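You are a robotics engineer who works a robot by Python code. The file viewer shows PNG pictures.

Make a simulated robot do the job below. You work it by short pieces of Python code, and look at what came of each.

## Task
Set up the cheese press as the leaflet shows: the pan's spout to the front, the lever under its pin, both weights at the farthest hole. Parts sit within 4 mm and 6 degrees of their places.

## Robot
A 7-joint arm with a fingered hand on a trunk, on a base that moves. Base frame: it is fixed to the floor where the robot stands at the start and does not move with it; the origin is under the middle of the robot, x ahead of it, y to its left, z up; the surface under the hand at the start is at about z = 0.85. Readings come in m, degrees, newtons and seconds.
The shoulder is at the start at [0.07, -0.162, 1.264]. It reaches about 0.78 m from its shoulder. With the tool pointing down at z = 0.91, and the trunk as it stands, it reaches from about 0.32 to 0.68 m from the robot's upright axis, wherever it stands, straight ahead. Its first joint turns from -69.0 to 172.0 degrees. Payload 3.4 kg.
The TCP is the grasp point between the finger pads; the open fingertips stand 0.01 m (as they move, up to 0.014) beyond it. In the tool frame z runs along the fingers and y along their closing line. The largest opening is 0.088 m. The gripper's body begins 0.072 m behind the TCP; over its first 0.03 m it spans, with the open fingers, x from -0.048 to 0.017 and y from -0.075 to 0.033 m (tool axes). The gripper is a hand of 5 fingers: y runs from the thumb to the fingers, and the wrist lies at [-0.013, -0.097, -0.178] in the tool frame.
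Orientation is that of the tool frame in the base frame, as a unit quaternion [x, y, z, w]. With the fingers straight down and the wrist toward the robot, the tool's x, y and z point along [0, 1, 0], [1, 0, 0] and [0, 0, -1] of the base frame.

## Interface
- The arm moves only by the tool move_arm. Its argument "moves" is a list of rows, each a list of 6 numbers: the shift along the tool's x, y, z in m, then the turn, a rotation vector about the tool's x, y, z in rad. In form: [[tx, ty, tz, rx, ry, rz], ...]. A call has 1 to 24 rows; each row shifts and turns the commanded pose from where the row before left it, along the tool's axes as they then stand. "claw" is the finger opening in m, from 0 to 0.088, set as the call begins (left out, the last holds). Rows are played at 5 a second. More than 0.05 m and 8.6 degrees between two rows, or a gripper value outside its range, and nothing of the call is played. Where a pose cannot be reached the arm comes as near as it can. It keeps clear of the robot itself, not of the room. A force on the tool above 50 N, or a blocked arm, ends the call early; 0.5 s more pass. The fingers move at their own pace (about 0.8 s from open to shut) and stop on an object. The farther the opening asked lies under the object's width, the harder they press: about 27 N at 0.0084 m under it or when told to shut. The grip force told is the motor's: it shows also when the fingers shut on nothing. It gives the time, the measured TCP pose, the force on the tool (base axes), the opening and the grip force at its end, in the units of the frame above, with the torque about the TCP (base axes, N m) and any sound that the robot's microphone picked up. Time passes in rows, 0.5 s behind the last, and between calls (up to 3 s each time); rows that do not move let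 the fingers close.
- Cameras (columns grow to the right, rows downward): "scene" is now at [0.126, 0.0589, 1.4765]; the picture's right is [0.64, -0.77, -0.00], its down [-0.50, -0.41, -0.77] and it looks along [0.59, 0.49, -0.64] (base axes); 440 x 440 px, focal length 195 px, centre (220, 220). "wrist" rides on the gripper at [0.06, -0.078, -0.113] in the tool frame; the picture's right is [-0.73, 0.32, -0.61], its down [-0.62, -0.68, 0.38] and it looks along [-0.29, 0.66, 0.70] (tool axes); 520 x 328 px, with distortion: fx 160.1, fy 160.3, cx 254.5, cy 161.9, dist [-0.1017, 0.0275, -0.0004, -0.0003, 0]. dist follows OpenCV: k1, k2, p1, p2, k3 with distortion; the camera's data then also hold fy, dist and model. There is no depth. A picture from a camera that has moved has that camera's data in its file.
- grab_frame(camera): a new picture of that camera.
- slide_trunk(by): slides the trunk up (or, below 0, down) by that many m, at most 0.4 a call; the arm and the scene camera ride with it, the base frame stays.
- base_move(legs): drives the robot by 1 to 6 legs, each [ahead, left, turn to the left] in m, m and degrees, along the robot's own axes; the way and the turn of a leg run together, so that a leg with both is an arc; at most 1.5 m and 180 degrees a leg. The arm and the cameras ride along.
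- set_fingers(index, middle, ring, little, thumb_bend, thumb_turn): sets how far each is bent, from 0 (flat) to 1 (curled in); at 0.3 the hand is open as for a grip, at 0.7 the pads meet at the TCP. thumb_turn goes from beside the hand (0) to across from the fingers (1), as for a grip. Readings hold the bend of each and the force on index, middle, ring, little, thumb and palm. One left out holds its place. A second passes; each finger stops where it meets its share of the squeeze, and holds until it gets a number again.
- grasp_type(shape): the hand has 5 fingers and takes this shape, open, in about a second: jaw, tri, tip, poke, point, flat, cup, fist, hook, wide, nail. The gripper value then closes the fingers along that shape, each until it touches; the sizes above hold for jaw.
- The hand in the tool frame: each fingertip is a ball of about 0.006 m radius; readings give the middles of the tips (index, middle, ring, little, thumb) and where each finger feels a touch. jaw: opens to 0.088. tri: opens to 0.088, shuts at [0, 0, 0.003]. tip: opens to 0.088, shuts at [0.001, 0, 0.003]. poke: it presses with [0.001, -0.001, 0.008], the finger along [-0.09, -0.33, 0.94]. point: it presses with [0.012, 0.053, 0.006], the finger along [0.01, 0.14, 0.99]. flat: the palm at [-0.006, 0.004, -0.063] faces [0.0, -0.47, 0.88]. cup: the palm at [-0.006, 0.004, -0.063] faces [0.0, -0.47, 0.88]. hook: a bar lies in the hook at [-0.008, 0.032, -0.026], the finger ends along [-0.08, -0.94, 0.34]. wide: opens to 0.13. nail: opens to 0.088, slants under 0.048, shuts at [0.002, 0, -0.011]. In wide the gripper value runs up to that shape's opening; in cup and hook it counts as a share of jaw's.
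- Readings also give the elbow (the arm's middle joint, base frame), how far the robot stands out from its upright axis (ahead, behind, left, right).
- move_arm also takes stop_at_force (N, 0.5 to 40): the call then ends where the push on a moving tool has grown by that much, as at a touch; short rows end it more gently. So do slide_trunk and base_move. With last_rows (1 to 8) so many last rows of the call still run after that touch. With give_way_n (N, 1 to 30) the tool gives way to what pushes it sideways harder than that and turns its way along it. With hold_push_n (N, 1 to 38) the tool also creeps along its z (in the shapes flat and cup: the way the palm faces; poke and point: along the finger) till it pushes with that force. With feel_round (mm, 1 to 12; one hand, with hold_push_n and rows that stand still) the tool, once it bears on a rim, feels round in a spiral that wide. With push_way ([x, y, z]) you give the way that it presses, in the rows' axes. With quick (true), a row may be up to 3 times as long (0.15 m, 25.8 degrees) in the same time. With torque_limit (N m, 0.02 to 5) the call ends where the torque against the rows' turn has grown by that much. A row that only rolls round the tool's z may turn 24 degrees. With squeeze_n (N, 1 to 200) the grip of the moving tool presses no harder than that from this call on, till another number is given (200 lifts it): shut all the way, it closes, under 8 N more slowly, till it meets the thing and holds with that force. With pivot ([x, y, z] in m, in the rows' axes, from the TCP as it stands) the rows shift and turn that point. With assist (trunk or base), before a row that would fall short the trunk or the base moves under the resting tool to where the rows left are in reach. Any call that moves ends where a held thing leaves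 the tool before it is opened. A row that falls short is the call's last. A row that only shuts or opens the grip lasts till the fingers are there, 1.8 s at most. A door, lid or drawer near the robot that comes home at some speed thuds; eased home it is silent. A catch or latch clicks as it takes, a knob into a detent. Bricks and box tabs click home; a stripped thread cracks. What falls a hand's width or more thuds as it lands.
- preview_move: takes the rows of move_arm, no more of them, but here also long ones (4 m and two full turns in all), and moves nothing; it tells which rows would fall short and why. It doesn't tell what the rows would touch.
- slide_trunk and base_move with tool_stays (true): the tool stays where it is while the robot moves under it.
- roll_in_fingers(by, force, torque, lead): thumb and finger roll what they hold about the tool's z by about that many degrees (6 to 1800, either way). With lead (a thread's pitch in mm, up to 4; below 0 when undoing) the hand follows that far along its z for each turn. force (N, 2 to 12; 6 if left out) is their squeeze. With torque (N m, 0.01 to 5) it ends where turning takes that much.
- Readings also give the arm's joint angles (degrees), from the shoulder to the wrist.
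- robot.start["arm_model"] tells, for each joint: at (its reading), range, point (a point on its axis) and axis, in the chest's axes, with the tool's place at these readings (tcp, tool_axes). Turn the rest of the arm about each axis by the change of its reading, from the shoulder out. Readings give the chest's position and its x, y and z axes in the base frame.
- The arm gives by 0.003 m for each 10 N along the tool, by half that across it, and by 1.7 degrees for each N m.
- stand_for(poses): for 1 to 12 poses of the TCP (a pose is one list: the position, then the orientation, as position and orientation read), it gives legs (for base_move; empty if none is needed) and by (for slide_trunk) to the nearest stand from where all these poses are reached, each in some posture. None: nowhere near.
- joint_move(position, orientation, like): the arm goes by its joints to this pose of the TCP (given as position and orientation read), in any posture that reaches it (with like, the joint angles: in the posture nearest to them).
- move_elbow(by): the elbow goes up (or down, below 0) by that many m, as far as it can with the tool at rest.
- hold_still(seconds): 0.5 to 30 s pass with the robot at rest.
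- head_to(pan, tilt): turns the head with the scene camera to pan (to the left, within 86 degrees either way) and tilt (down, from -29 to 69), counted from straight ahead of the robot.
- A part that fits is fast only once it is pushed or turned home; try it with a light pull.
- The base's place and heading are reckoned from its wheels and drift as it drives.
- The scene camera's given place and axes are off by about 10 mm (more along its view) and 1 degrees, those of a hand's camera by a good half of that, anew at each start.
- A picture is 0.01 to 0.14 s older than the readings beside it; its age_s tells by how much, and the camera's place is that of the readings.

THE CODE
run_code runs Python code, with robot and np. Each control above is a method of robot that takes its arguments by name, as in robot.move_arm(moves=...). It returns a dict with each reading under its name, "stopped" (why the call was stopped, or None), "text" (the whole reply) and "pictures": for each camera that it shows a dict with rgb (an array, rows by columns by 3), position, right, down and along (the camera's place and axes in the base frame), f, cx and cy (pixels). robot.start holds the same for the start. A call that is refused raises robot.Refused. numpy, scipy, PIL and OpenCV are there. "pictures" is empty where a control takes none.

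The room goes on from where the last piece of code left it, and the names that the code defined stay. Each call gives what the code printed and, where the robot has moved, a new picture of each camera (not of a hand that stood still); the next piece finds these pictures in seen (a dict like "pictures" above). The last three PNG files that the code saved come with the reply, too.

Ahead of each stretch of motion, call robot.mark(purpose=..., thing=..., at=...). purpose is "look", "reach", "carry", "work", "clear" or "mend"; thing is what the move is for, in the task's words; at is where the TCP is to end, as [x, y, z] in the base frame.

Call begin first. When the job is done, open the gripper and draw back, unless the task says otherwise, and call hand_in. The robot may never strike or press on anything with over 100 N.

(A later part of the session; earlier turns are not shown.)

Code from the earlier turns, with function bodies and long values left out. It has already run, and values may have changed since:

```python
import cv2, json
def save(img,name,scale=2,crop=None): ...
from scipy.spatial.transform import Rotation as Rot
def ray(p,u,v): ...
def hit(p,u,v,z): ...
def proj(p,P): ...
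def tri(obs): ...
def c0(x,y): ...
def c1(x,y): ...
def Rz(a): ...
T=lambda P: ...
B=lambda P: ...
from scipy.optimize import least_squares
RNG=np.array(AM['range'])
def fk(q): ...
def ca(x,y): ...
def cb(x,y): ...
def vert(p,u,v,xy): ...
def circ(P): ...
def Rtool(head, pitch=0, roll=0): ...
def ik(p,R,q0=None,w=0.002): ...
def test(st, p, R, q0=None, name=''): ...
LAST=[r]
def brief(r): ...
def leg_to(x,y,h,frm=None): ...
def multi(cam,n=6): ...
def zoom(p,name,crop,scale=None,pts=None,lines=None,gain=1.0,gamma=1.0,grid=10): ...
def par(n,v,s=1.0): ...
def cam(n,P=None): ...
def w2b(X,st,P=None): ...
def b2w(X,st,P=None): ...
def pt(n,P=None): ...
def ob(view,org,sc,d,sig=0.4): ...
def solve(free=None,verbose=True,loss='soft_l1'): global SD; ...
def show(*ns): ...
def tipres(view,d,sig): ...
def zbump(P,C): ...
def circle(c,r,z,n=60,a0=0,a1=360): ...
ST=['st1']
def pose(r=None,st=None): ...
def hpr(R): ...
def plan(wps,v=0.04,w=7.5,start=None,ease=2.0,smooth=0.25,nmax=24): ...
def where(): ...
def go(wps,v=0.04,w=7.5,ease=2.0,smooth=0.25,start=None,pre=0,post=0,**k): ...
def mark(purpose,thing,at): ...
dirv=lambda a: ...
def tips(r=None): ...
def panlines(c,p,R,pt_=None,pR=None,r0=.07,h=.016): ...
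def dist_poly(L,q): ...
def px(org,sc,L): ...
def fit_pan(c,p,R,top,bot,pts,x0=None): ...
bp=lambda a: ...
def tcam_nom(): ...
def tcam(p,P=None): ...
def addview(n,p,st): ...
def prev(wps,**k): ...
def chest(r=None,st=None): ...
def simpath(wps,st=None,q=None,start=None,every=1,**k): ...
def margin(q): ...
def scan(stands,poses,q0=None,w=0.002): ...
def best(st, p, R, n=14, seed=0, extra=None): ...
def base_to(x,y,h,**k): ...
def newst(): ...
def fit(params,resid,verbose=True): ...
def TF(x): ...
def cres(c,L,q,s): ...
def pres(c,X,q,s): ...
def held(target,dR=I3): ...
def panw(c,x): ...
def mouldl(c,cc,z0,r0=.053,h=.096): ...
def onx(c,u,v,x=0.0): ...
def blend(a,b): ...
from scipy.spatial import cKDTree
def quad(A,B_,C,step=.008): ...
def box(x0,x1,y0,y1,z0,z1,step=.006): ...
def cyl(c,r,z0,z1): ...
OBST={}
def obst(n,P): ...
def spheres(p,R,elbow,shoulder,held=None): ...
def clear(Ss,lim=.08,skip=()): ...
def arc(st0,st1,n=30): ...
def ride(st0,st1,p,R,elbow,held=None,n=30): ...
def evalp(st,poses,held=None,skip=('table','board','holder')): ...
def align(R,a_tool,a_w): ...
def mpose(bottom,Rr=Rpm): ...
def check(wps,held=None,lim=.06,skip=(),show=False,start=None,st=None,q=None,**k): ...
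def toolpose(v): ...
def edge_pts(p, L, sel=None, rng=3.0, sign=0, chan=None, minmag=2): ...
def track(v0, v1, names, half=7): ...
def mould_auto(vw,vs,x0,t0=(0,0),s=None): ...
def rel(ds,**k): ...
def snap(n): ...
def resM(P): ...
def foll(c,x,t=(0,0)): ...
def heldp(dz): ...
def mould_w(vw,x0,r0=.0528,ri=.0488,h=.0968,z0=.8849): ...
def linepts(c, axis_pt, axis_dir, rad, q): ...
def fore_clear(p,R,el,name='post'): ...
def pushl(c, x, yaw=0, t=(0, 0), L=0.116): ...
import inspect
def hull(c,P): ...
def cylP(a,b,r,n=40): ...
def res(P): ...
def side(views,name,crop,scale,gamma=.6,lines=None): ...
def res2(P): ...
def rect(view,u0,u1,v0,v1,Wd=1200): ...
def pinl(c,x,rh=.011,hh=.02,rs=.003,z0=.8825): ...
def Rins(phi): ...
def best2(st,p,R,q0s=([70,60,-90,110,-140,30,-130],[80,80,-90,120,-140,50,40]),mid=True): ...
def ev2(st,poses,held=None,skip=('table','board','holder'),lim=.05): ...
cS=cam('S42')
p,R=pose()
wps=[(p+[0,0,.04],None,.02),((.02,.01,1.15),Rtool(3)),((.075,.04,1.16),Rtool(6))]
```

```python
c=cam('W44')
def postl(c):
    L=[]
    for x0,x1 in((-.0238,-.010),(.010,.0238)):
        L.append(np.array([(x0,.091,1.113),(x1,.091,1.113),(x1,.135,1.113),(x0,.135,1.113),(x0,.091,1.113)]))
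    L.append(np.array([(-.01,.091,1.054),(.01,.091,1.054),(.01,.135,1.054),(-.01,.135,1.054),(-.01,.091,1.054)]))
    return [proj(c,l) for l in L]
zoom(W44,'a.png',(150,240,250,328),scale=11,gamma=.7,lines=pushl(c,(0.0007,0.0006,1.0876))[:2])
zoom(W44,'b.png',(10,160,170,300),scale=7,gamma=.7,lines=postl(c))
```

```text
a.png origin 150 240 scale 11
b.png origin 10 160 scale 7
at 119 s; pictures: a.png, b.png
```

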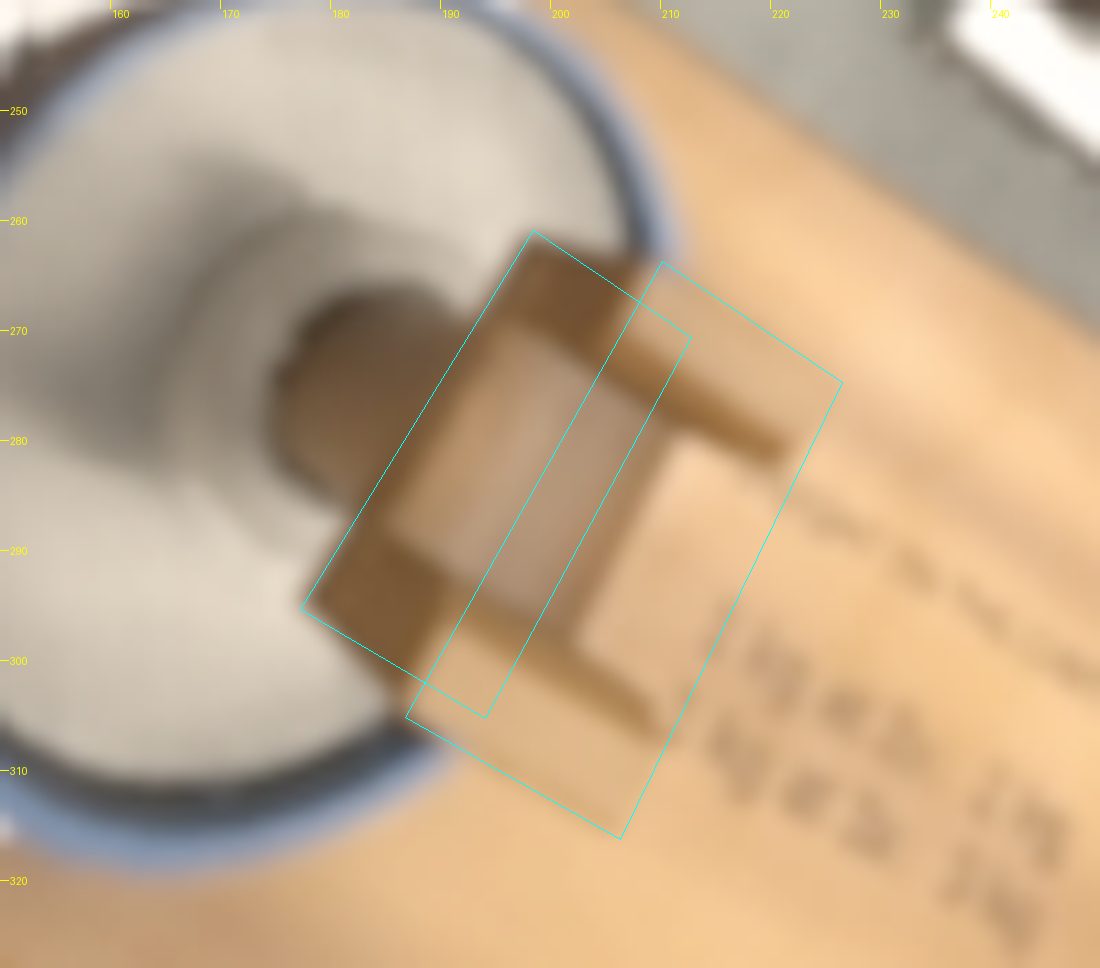

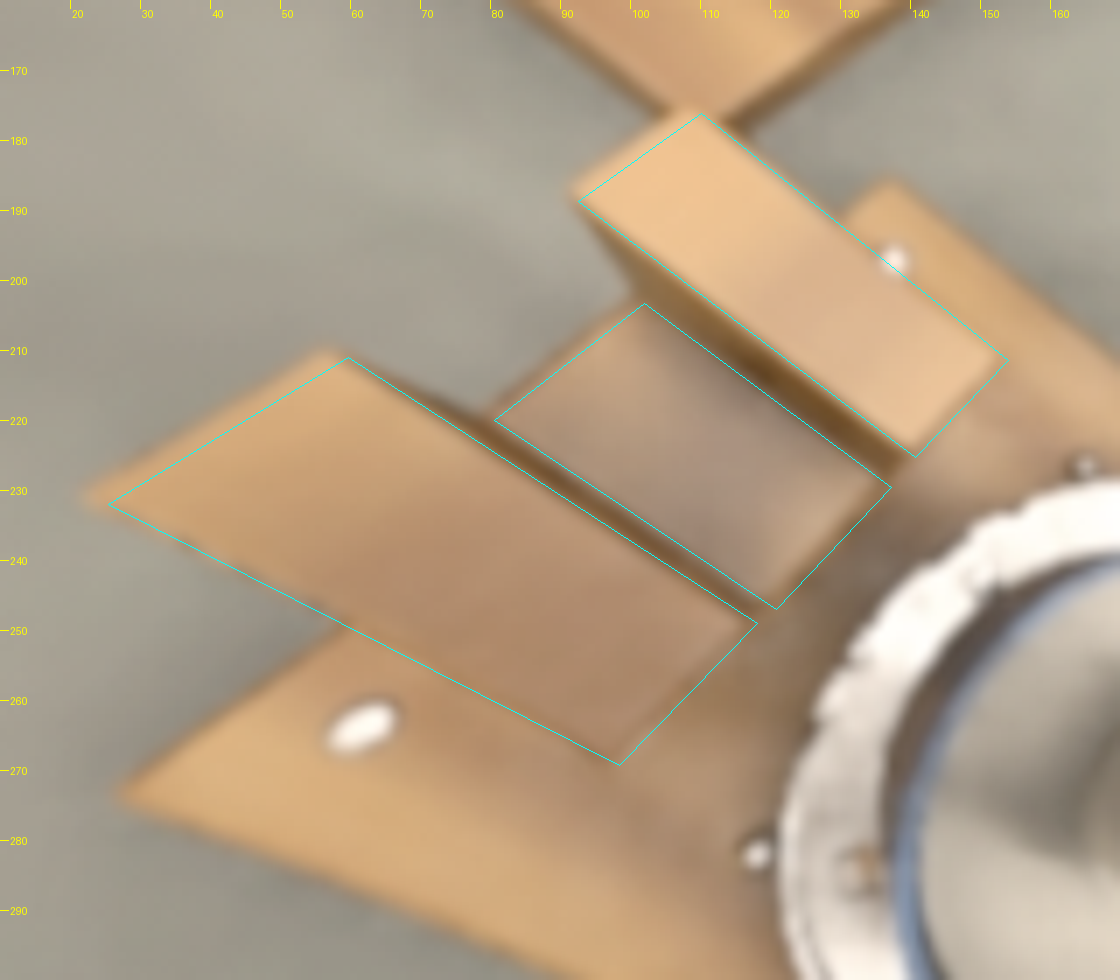

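```python
p,R=pose(); st0=chest(); st1=(-.62,.46,22,st0[3])
Ss,tc=ride(st0,st1,p,R,b2w(LAST[0]['elbow'],ST[0])); print(clear(Ss,.06),tc[-1])
mark("reach","pin",(.0845,.27,.926))
r=base_to(*st1[:3])
snap(45)
names=[n for n in ['studFL','studFR','studBL','studBR','scrFL','scrFR','scrBL','scrBR','brdFL','brdFR','brdBL','brdBR','ptFL','ptFR','ptBL','ptBR','hole','hFL','hFR','hBL','hBR','peg','w1','w2','tabFL','tabBL','dlTL','dlTR']]
zoom(S45,'a.png',(170,130,370,310),scale=6,gamma=.8,pts=proj(cam('S45'),np.array([pt(n) for n in names])))
zoom(W45,'b.png',(60,60,360,328),scale=4,gamma=.8,pts=proj(cam('W45'),np.array([pt(n) for n in names])))
print({n:pt(n).round(4).tolist() for n in names})
```

```text
{} [0.0171 0.2681 1.1566]
leg [-0.004  0.198  3.774]
stopped: None | time 121.8 | position [0.6508, 0.4299, 1.1573] | force [-0.4, 0.4, -0.6] | wrist_torque [0.03, -0.01, 0.03] | width 0.0569 | grip_force 0.1 | finger forces [0.1, 0.1, 0.0, 0.0, 0.1, 0.1] | joint angles [95.7, 76.0, -83.2, 92.4, -106.2, 70.1, -149.5] | elbow [0.3025, 0.3633, 1.2814] | robot x, y, heading [0.0896, 0.799, 5.4] | trunk travel left (down, up) [-0.754, 0.186]
  at [0.0207 0.2581 1.1573] head/pitch/roll [ 9.2 -0.4  0.1]
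a.png origin 170 130 scale 6
b.png origin 60 60 scale 4
{'studFL': [-0.0538, 0.0538, 0.8828], 'studFR': [-0.0538, -0.0538, 0.8828], 'studBL': [0.0538, 0.0538, 0.8828], 'studBR': [0.0538, -0.0538, 0.8828], 'scrFL': [-0.066, 0.1351, 0.8792], 'scrFR': [-0.066, -0.2552, 0.8792], 'scrBL': [0.066, 0.1351, 0.8792], 'scrBR': [0.066, -0.2552, 0.8792], 'brdFL': [-0.0842, 0.1533, 0.8787], 'brdFR': [-0.0842, -0.274, 0.8787], 'brdBL': [0.0842, 0.1533, 0.8787], 'brdBR': [0.0842, -0.274, 0.8787], 'ptFL': [-0.0239, 0.1351, 1.1131], 'ptFR': [-0.0239, 0.0901, 1.1131], 'ptBL': [0.0237, 0.1351, 1.1131], 'ptBR': [0.0237, 0.0901, 1.1131], 'hole': [-0.0239, 0.1125, 1.0835], 'hFL': [0.0593, 0.2937, 0.8849], 'hFR': [0.0594, 0.1948, 0.8851], 'hBL': [0.2138, 0.2954, 0.8817], 'hBR': [0.2099, 0.1956, 0.8851], 'peg': [0.1248, 0.2235, 0.9549], 'w1': [0.1543, 0.0325, 0.8747], 'w2': [0.4813, 0.2621, 0.8748], 'tabFL': [-0.1157, 0.3526, 0.8511], 'tabBL': [0.5362, 0.3528, 0.8517], 'dlTL': [0.4441, 0.0123, 1.1158], 'dlTR': [0.4447, -0.407, 1.1159]}
at 122 s; pictures: scene, wrist, a.png, b.png
```

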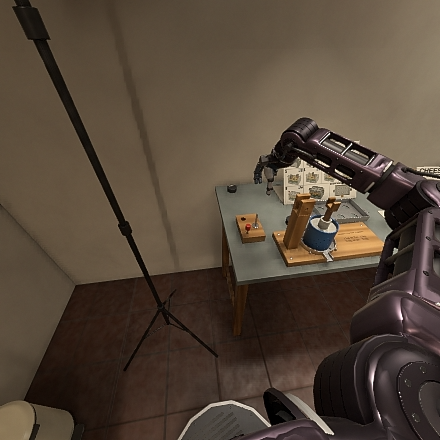

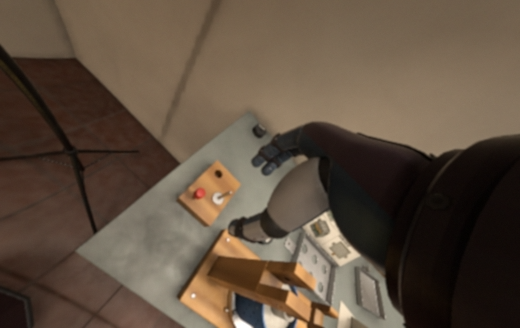

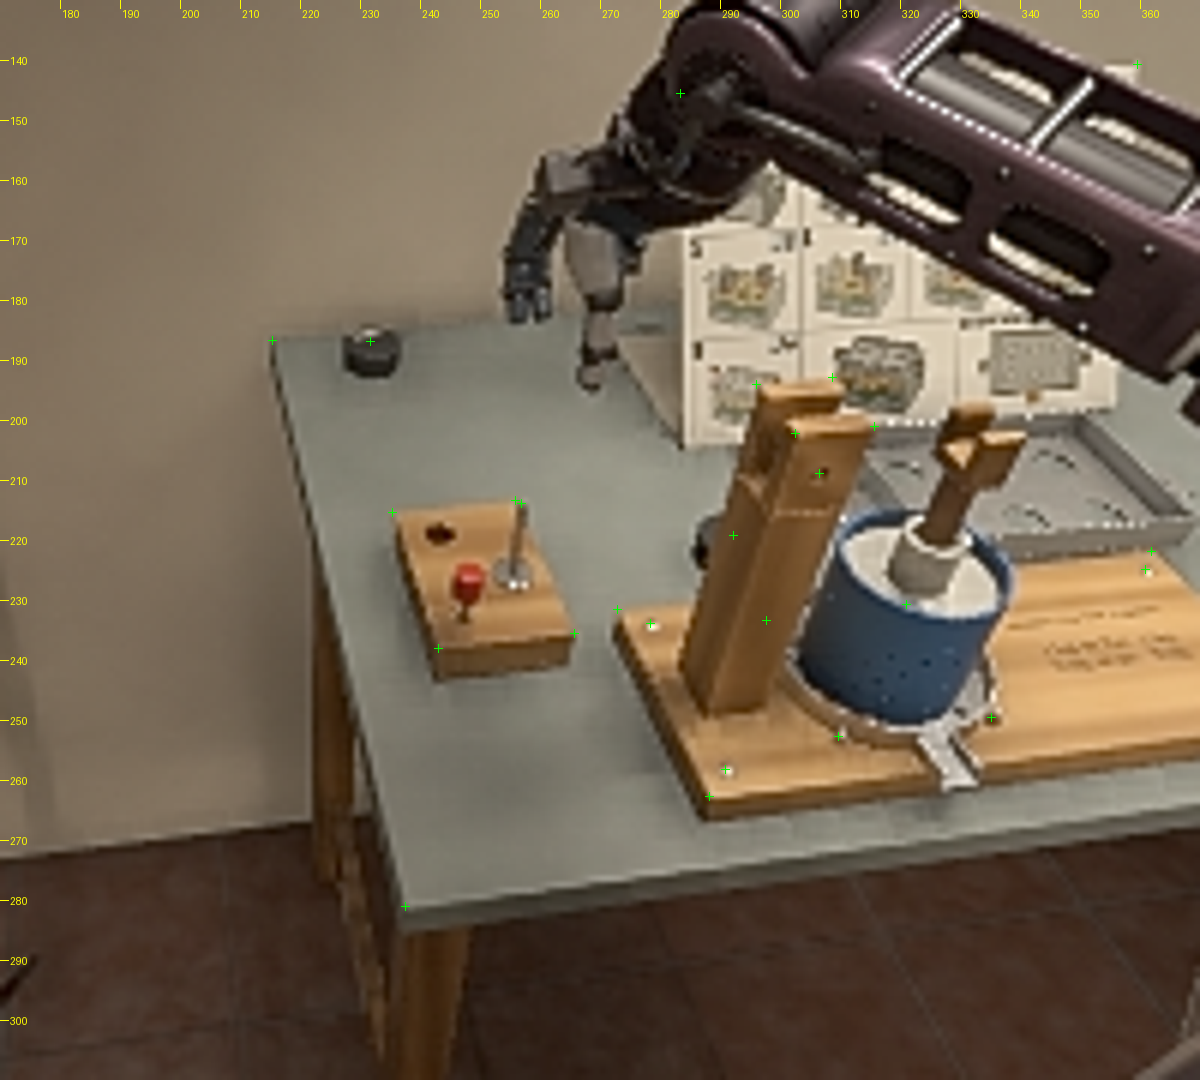

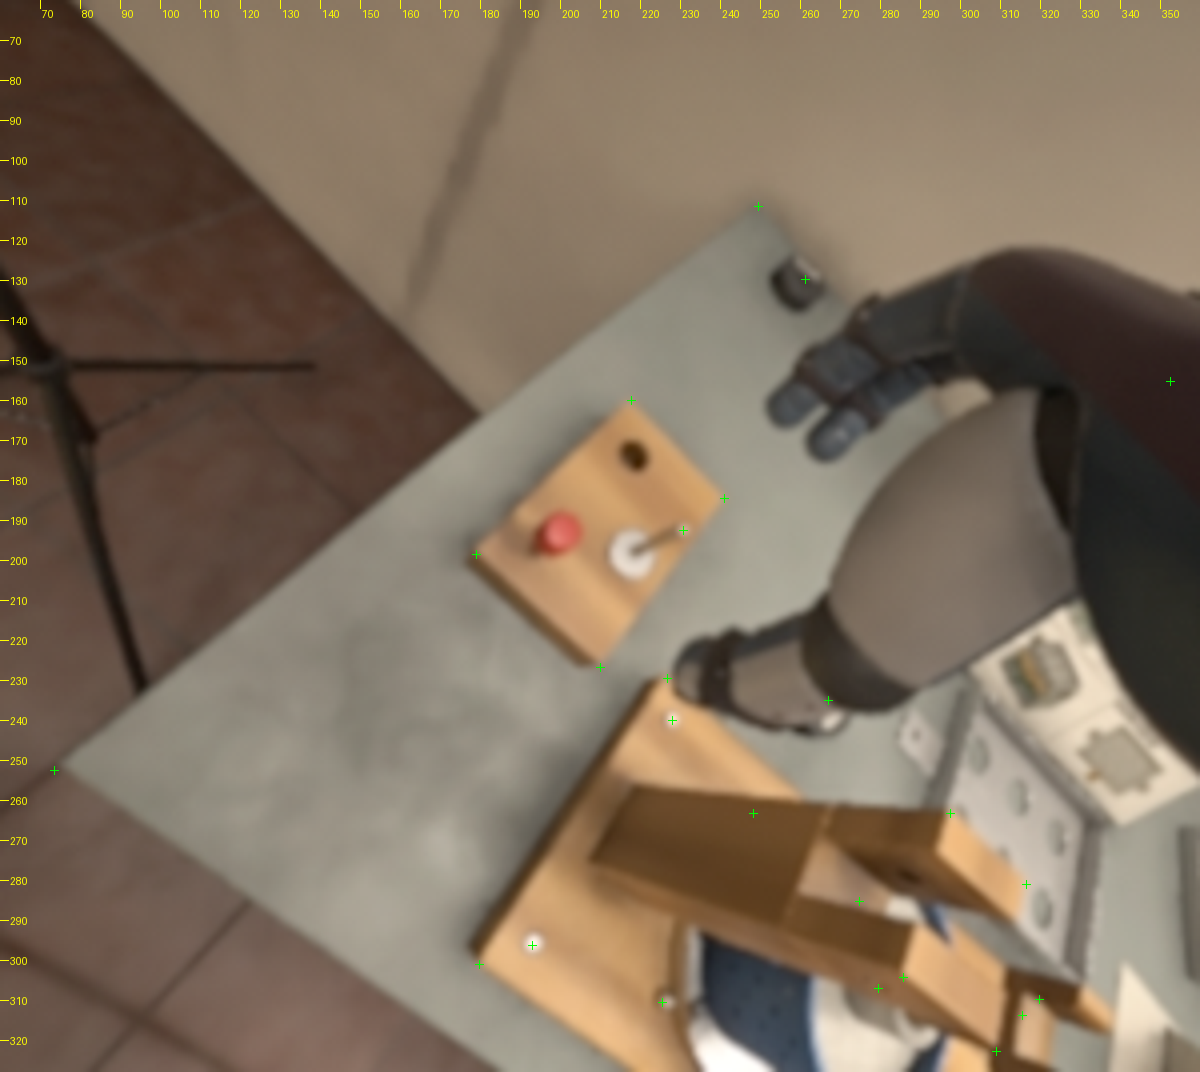

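```python
zoom(W45,'a.png',(170,150,270,250),scale=11,gamma=.8)
zoom(W45,'b.png',(170,228,330,328),scale=8,gamma=.8)
zoom(S45,'c.png',(230,185,370,275),scale=10,gamma=.8)
```

```text
a.png origin 170 150 scale 11
b.png origin 170 228 scale 8
c.png origin 230 185 scale 10
at 122 s; pictures: a.png, b.png, c.png
```

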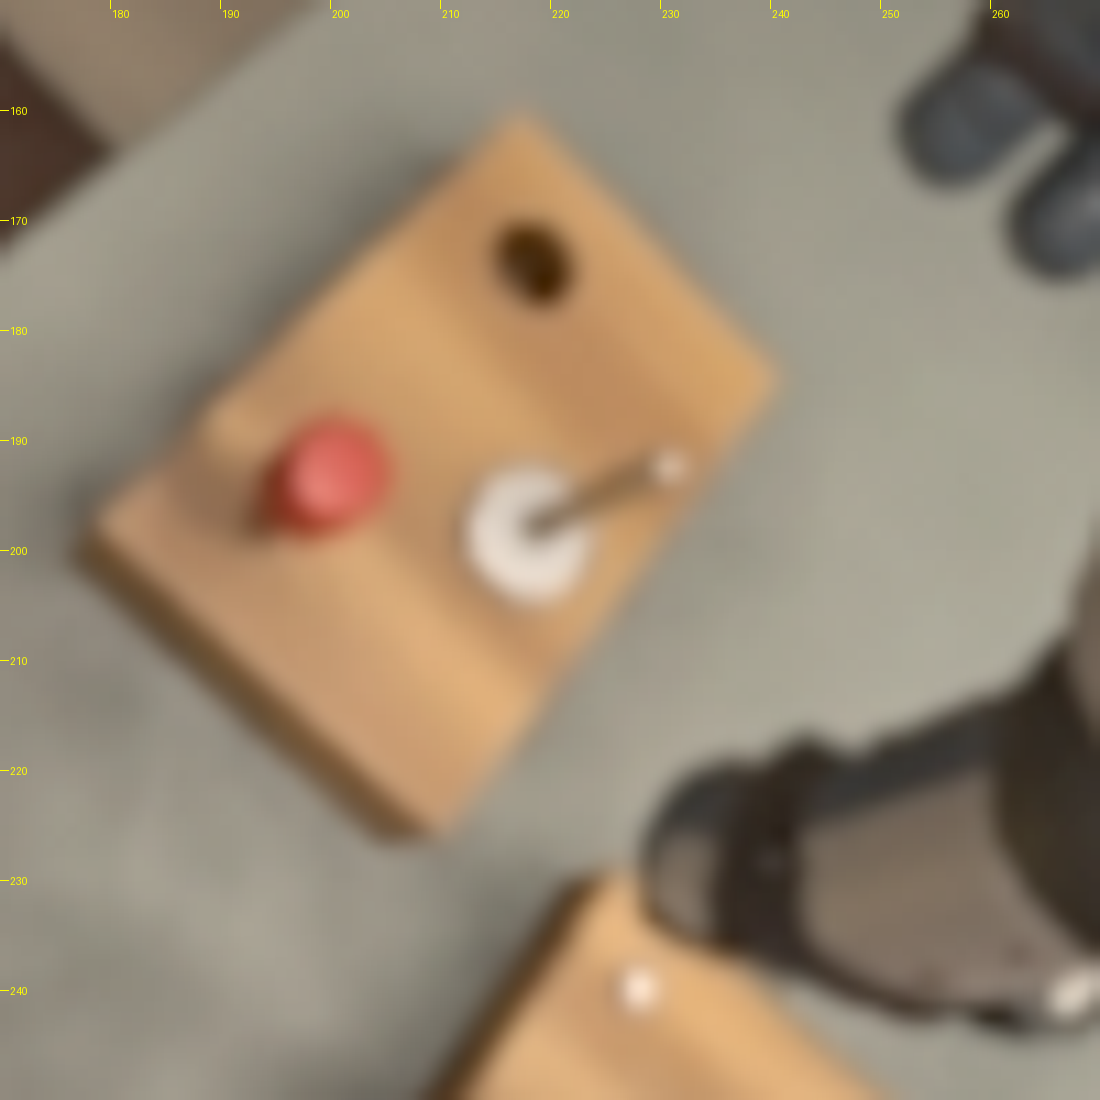

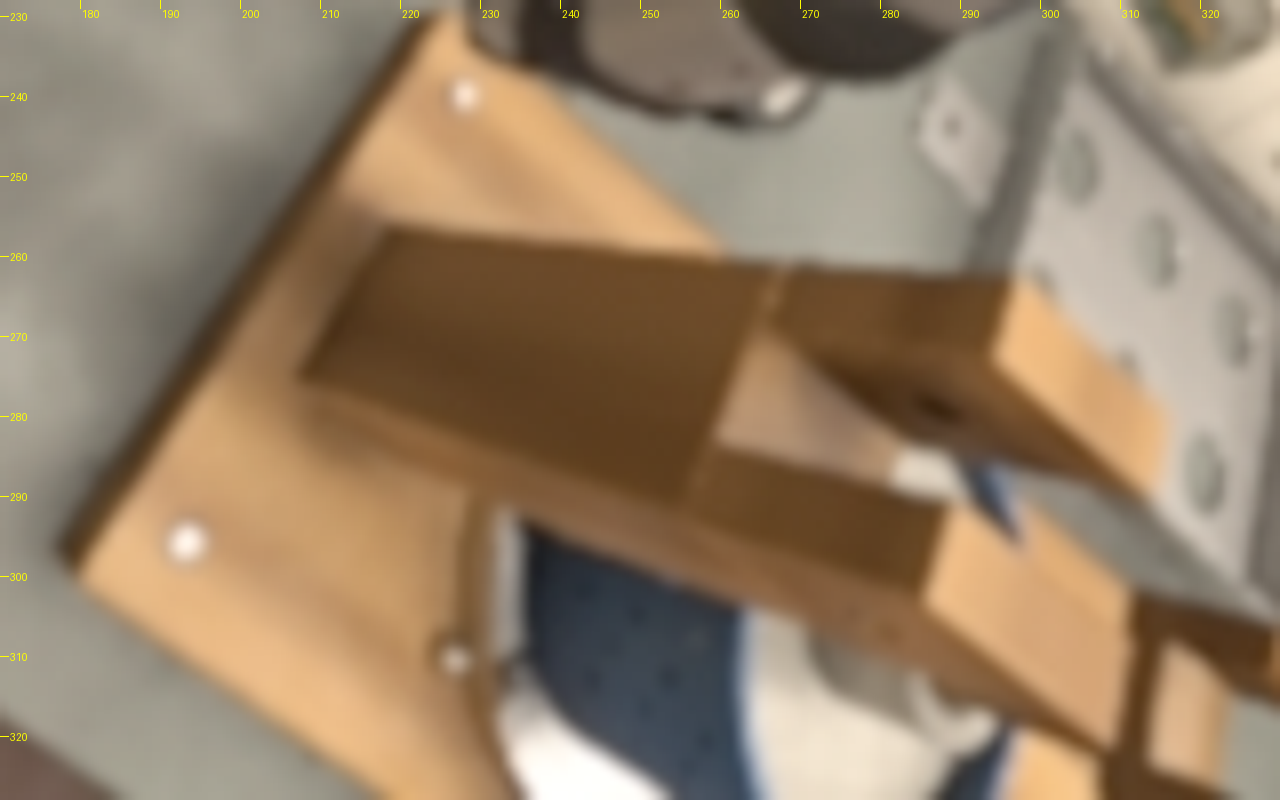

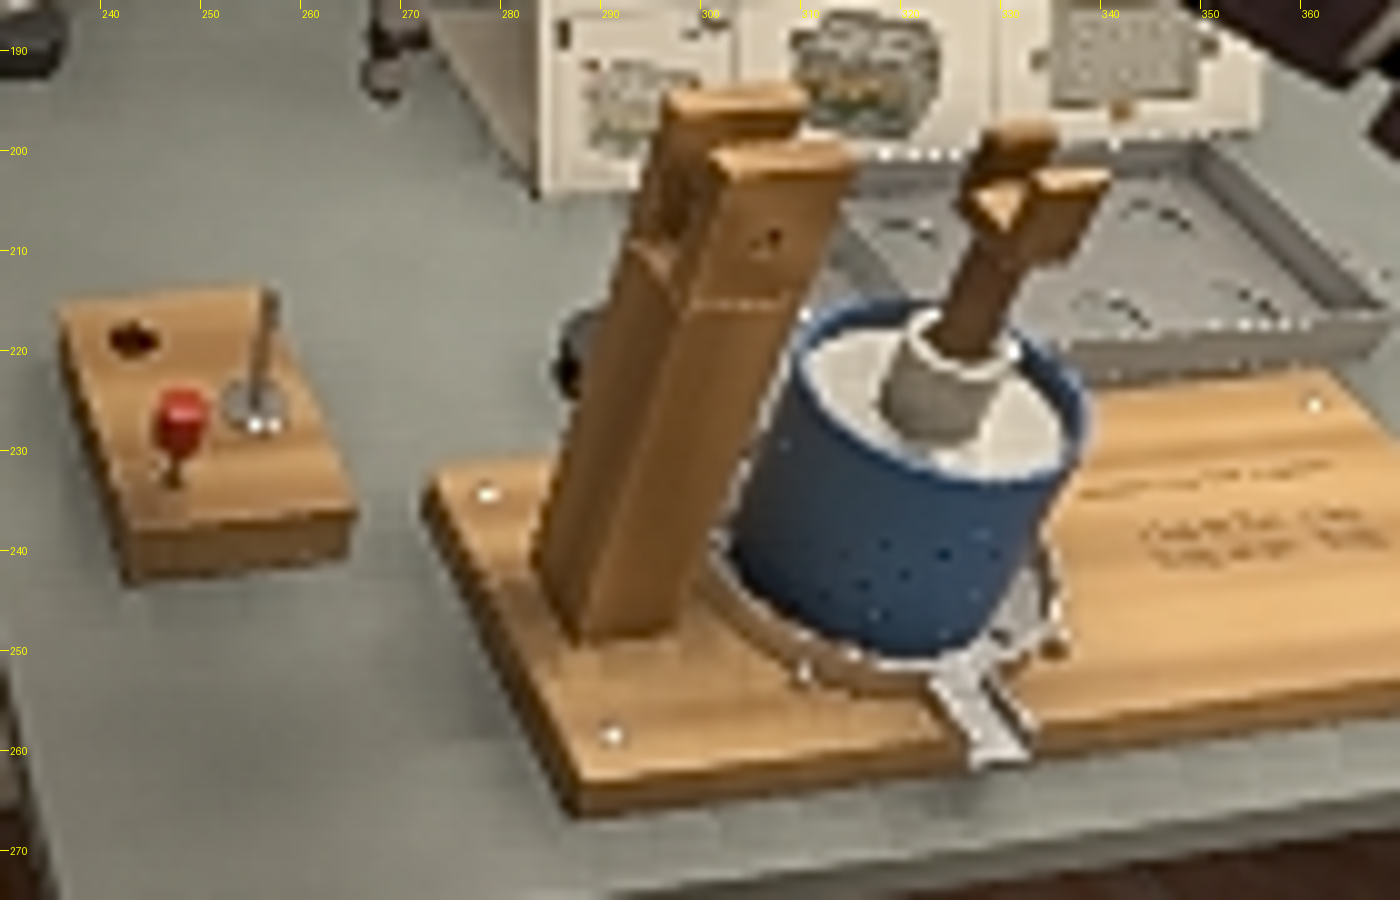

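```python
ob('W45',(170,150),11,{'peg':(668,467),'scrBL':(640,989),'hBR':(786,378,.7),'hFR':(440,842,.7),'hFL':(92,527,.7),'hBL':(522,107,.7)})
ob('W45',(170,228),8,{'scrFL':(186,543),'studFL':(455,659,.6),'brdFL':(76,578,.7),'ptFL':(924,600,.6),'ptBL':(1019,276,.6),'ptBR':(1172,420,.7),'ptFR':(1112,752,.7)})
ob('S45',(230,185),10,{'scrFL':(612,735),'scrBL':(487,494),'scrBR':(1314,404),'studFL':(803,672,.6),'brdFL':(582,782,.6),'hole':(770,240,.6),'hFR':(358,512,.6),'hFL':(128,533,.6)})
ob('W44',(10,160),7,{'scrFL':(362,727),'scrBL':(893,261),'brdFL':(113,797,.7),'brdBL':(890,175,.7),'ptFL':(77,497,.7),'ptFR':(617,765,.7),'ptBL':(695,106,.7),'ptBR':(1005,360,.7),'studFL':(757,854,.6),'studBL':(1086,466,.6)})
solve(free=['st5','v_W45','v_S45','v_W44'],verbose=True); where(); print(chest())
zoom(W44,'a.png',(65,115,150,165),scale=14,gamma=.8)
```

```text
cost 169.16959378121305 n 1116
S0 rms 0.30 [('pbBR', [-0.6, 0.8])]
S1 rms 0.19 []
S2 rms 0.36 [('ptFR', [-0.5, 1.3]), ('piBR', [-0.6, 0.9])]
W0 rms 0.25 []
W2 rms 0.44 []
W3 rms 0.13 []
S9 rms 0.25 []
W9 rms 0.35 []
W10 rms 0.47 []
S10 rms 0.18 []
W12 rms 0.42 [('hFR', [1.3, -1.0])]
S13 rms 0.24 []
S14 rms 0.44 []
W14 rms 0.29 []
S24 rms 0.33 [('brdFL', [0.6, -1.0]), ('pbFL', [-0.3, 1.2])]
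W24 rms 0.50 []
S12 rms 0.13 []
W25 rms 0.38 []
S25 rms 0.09 []
W26 rms 0.31 []
S26 rms 0.14 []
W27 rms 0.30 []
S27 rms 0.15 []
W28 rms 0.35 []
S28 rms 0.20 []
W29 rms 0.41 []
S29 rms 0.10 []
W30 rms 0.35 []
S30 rms 0.15 []
W31 rms 0.48 []
S31 rms 0.16 []
W32 rms 0.44 []
S32 rms 0.19 []
W35 rms 0.46 []
S35 rms 0.17 []
W36 rms 0.43 []
W37 rms 0.41 []
W38 rms 0.36 []
S38 rms 0.19 []
W8 rms 1.16 [('hBR', [1.1, -1.2])]
W6 rms 0.88 []
W45 rms 0.37 []
S45 rms 0.31 []
W44 rms 0.30 []
  at [0.0204 0.2576 1.1573] head/pitch/roll [ 9.2 -0.4  0.1]
(np.float64(-0.61863574066524), np.float64(0.4532565580280193), np.float64(21.624275923205175), np.float64(1.2666))
a.png origin 65 115 scale 14
at 122 s; pictures: a.png
```

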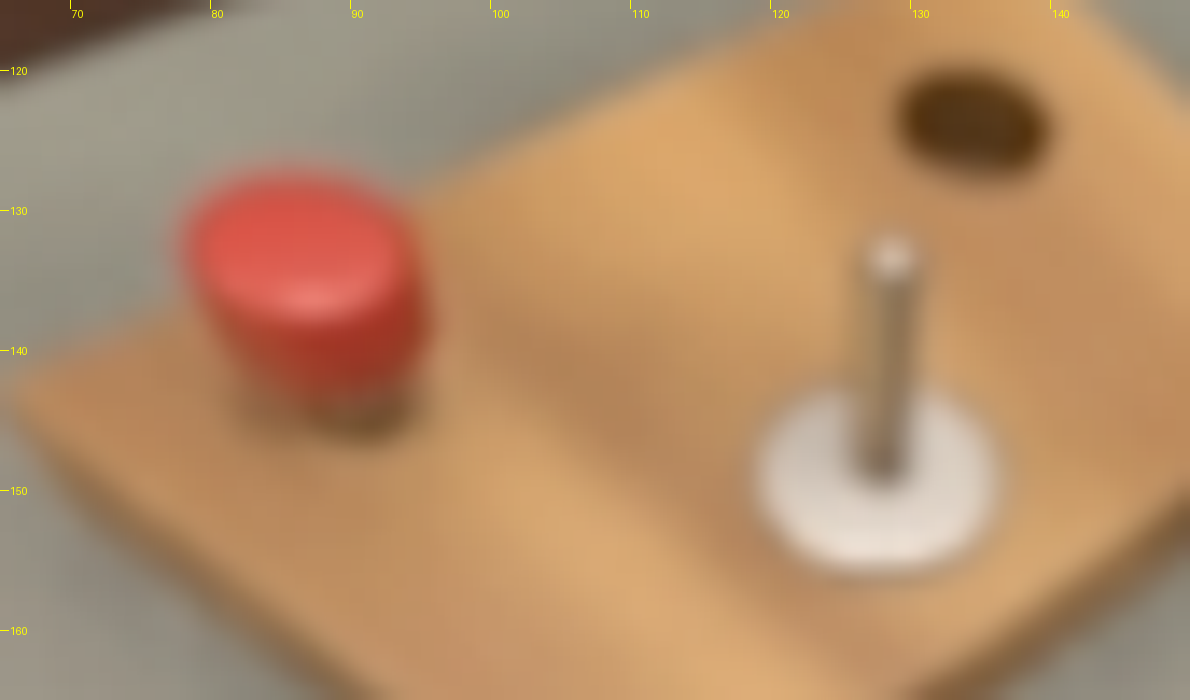

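```python
def redcont(view,X,half=28,S=6,n=24,c=None):
    c=cam(view) if c is None else c; q=proj(c,X)[0]; x0,y0=max(0,int(q[0])-half),max(0,int(q[1])-half)
    im=c['rgb'][y0:y0+2*half,x0:x0+2*half].astype(np.float32); im=cv2.resize(im,None,fx=S,fy=S,interpolation=cv2.INTER_CUBIC)
    s=(im[...,0]-2*im[...,1]+im[...,2])/(im.sum(2)+20)
    hi=np.percentile(s,99.7); th=0.45*np.median(s[s>hi*.5])+0.55*np.median(s)
    cs,_=cv2.findContours((s>th).astype(np.uint8),cv2.RETR_EXTERNAL,cv2.CHAIN_APPROX_NONE); C=max(cs,key=cv2.contourArea)[:,0]
    C=C[np.linspace(0,len(C)-1,n,endpoint=False).astype(int)]; C=(C+.5)/S+[x0,y0]
    return C[C[:,1]<c['rgb'].shape[0]-1]
vs=['W39','W40','W44','W45','S42','S45']; Cs={v:redcont(v,pt('pin')-[0,0,.008],half=30 if v[0]=='W' else 10) for v in vs}; cams={v:cam(v) for v in vs}
def res(P):
    out=[]
    for v in vs:
        x=P['x']+np.r_[P['d'+v],0]; out.append(dist_poly(hull(cams[v],cylP(x,x-[0,0,P['h']],P['r'])),Cs[v])/.8)
    return out
pr={'x':(pt('pin'),.01),'h':(.02,.005),'r':(.011,.002)}; pr.update({'d'+v:([0,0],.0008 if v[0]=='W' else .0012) for v in vs})
PI=fit(pr,res,verbose=False); print({k:np.round(v,4) for k,v in PI.items()}); print([np.round(np.sqrt(np.mean(a**2)),2) for a in res(PI)])
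zoom(W44,'a.png',(65,115,110,155),scale=16,gamma=.8,pts=Cs['W44'],lines=pinl(cams['W44'],PI['x']+np.r_[PI['dW44'],0],PI['r'],PI['h'],.004))
zoom(S42,'b.png',(185,235,210,260),scale=24,gamma=.8,pts=Cs['S42'],lines=pinl(cams['S42'],PI['x']+np.r_[PI['dS42'],0],PI['r'],PI['h'],.004))
```

```text
{'x': array([0.0847, 0.2706, 0.9306]), 'h': np.float64(0.0193), 'r': np.float64(0.0105), 'dW39': array([-0.0019,  0.0005]), 'dW40': array([0.0004, 0.0009]), 'dW44': array([ 0.0002, -0.0005]), 'dW45': array([ 0.0006, -0.0002]), 'dS42': array([ 0.0001, -0.0005]), 'dS45': array([ 0.0001, -0.0006])}
[np.float64(0.39), np.float64(0.43), np.float64(0.33), np.float64(0.32), np.float64(0.25), np.float64(0.5)]
a.png origin 65 115 scale 16
b.png origin 185 235 scale 24
at 122 s; pictures: a.png, b.png
```

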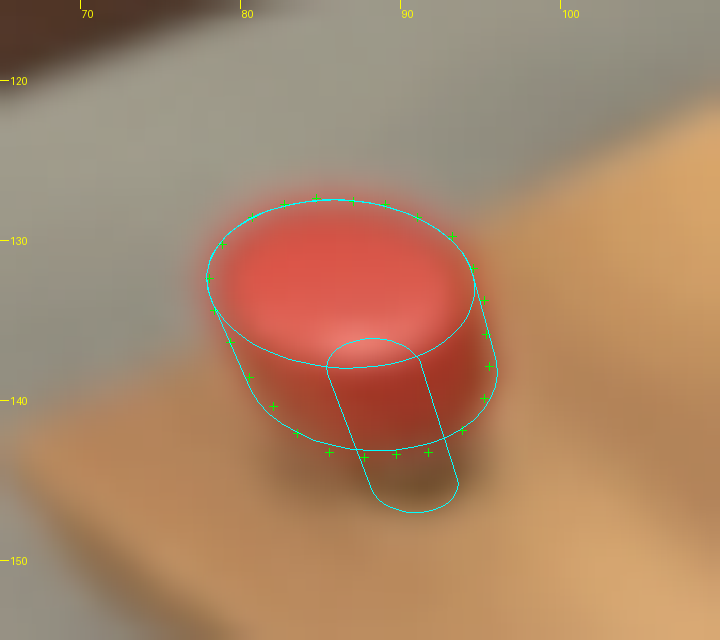

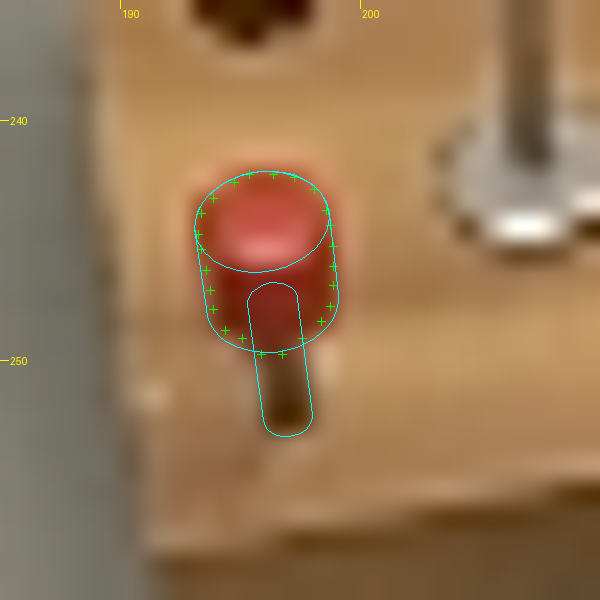

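```python
RG=Rtool(10)
wps=[((.075,.269,1.05),RG),((.085,.2703,.99),RG),((.085,.2703,.955),RG,.025)]
q=check(wps,skip=('pin',)); prev(wps)
r=go(wps,claw=0.046,post=1)
snap(46)
zoom(W46,'a.png',(180,140,320,260),scale=9,gamma=.8,lines=pinl(cam('W46'),PI['x'],PI['r'],PI['h'],.004))
zoom(S46,'b.png',(225,180,300,245),scale=14,gamma=.8,lines=pinl(cam('S46'),PI['x'],PI['r'],PI['h'],.004))
```

```text
clear {'peg': (0.025, 'step', 7, 'sphere', 3), 'post': (0.054, 'step', 7, 'sphere', 13)} end q [  76.   60.  -96.   64. -105.   36. -153.] elbow [-0.24  0.16  1.22]
8 rows: every row is in reach
stopped: None | time 124.5 | position [0.7161, 0.4259, 0.9541] | force [-0.5, 0.3, -0.3] | wrist_torque [0.02, -0.01, -0.03] | width 0.0455 | grip_force 0.0 | finger forces [0.0, 0.0, 0.0, 0.0, 0.0, 0.0] | joint angles [71.5, 60.9, -88.7, 66.3, -109.7, 38.3, -152.0] | elbow [0.3665, 0.4036, 1.2151] | robot x, y, heading [0.0896, 0.799, 5.4] | trunk travel left (down, up) [-0.754, 0.186]
   extra: {"joints allow a turn about the tool's z of": [90.0, 0.0]}
  at [0.0842 0.272  0.9541] head/pitch/roll [ 9.7 -0.   0. ]
a.png origin 180 140 scale 9
b.png origin 225 180 scale 14
at 125 s; pictures: scene, wrist, a.png, b.png
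```

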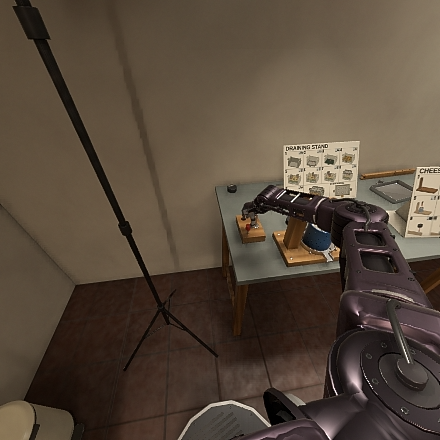

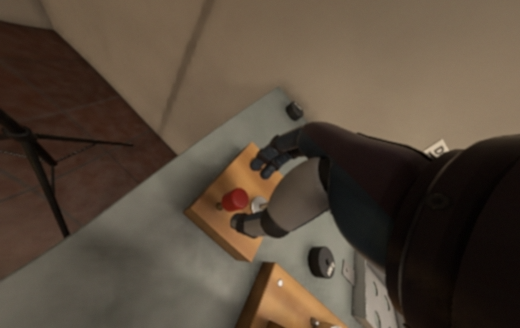

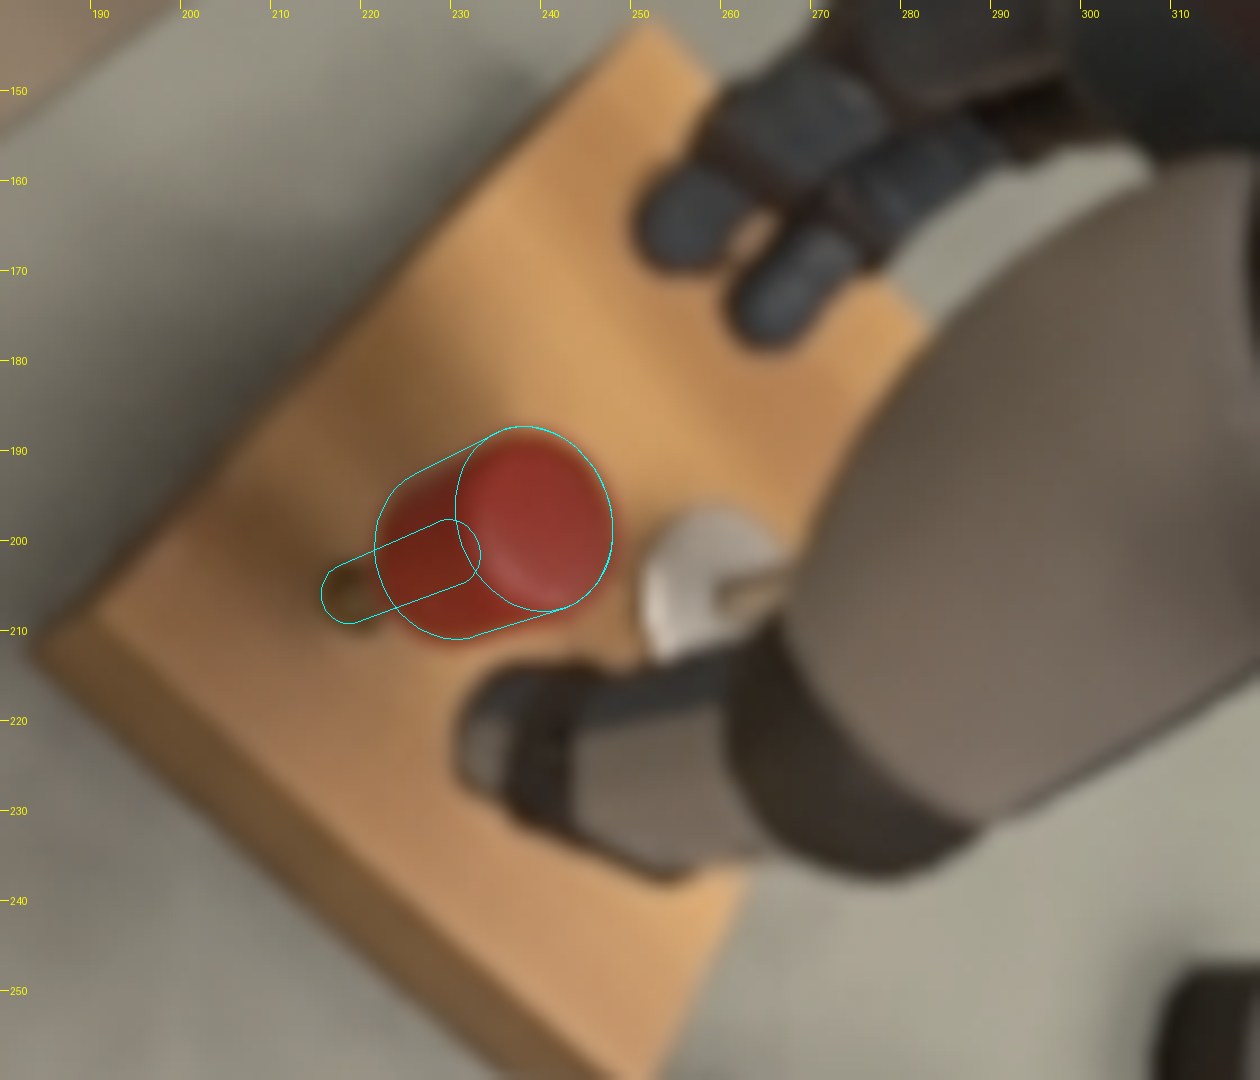

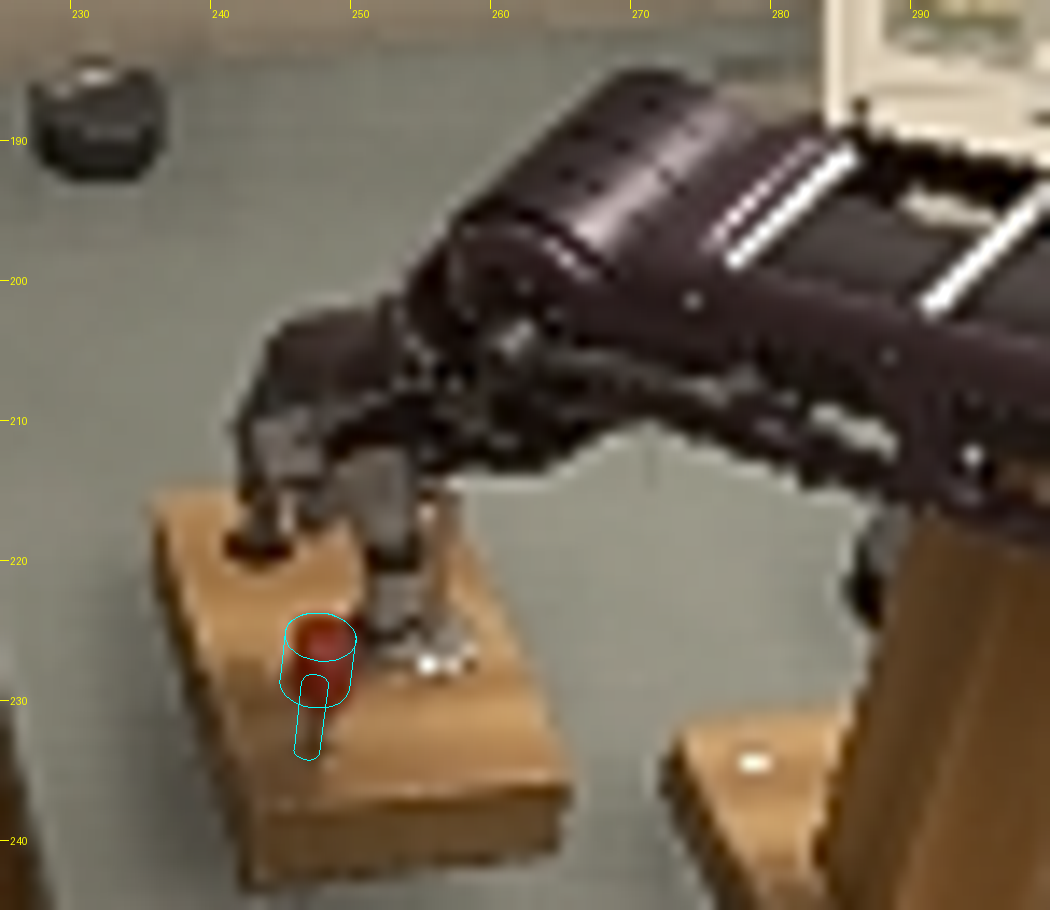

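```python
c=cam('W46'); C=redcont('W46',PI['x']-[0,0,.008])
P=fit({'x':(PI['x'],[.005,.005,.0005])},lambda P:[dist_poly(hull(c,cylP(P['x'],P['x']-[0,0,PI['h']],PI['r'])),C)/.8],verbose=False)
tp,tR=toolpose('W46'); print(P['x'],tp,'in tool',tR.T@(P['x']-tp))
d=P['x']-tp; d[2]=0.925-tp[2]
p,R=pose()
r=go([(p+d,RG)],v=.012,ease=1.5,smooth=.1,post=1,stop_at_force=5)
if r['stopped'] is None:
    r=robot.move_arm(moves=[[0]*6]*3,claw=0.0,squeeze_n=18); brief(r); print(r['touch'],r['fingertips'])
snap(47)
zoom(W47,'a.png',(190,150,300,240),scale=11,gamma=.7,lines=pinl(cam('W47'),P['x'],PI['r'],PI['h'],.004))
```

```text
[0.0843 0.2698 0.9305] [0.0847 0.2716 0.9552] in tool [-0.0018 -0.0007  0.0247]
stopped: None | time 126.2 | position [0.715, 0.4237, 0.9241] | force [0.0, -1.0, 0.6] | wrist_torque [0.01, -0.01, -0.01] | width 0.0455 | grip_force 0.0 | finger forces [0.1, 0.0, 0.0, 0.1, 0.0, 0.1] | joint angles [68.0, 58.8, -88.9, 62.0, -108.0, 34.0, -154.5] | elbow [0.3704, 0.4137, 1.1998] | robot x, y, heading [0.0896, 0.799, 5.4] | trunk travel left (down, up) [-0.754, 0.186]
   extra: {"joints allow a turn about the tool's z of": [90.0, 0.0]}
  at [0.0838 0.2696 0.9241] head/pitch/roll [10.1 -0.2  0.2]
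stopped: None | time 128.4 | position [0.715, 0.4242, 0.9245] | force [1.3, -1.3, -0.2] | wrist_torque [0.04, -0.03, 0.01] | width 0.0114 | grip_force 14.1 | finger forces [6.7, 5.9, 0.0, 0.0, 12.4, 0.0] | joint angles [68.0, 58.9, -88.9, 62.3, -108.3, 34.1, -154.1] | elbow [0.3725, 0.4131, 1.1978] | robot x, y, heading [0.0897, 0.799, 5.4] | trunk travel left (down, up) [-0.754, 0.186]
   extra: {'mean force': [0.15, -0.08, 0.23], 'touch': [[0.0055, 0.008, 0.0039], [-0.0047, 0.0071, 0.0046], None, None, [-0.0003, -0.0131, 0.0025]], "joints allow a turn about the tool's z of": [90.0, 0.0]}
[[0.0055, 0.008, 0.0039], [-0.0047, 0.0071, 0.0046], None, None, [-0.0003, -0.0131, 0.0025]] [[0.0074, 0.0107, 0.0041], [-0.0079, 0.0097, 0.0031], [-0.0208, -0.0063, -0.051], [-0.0297, -0.0073, -0.0558], [-0.0009, -0.0153, 0.0017]]
a.png origin 190 150 scale 11
at 128 s; pictures: scene, wrist, a.png
```

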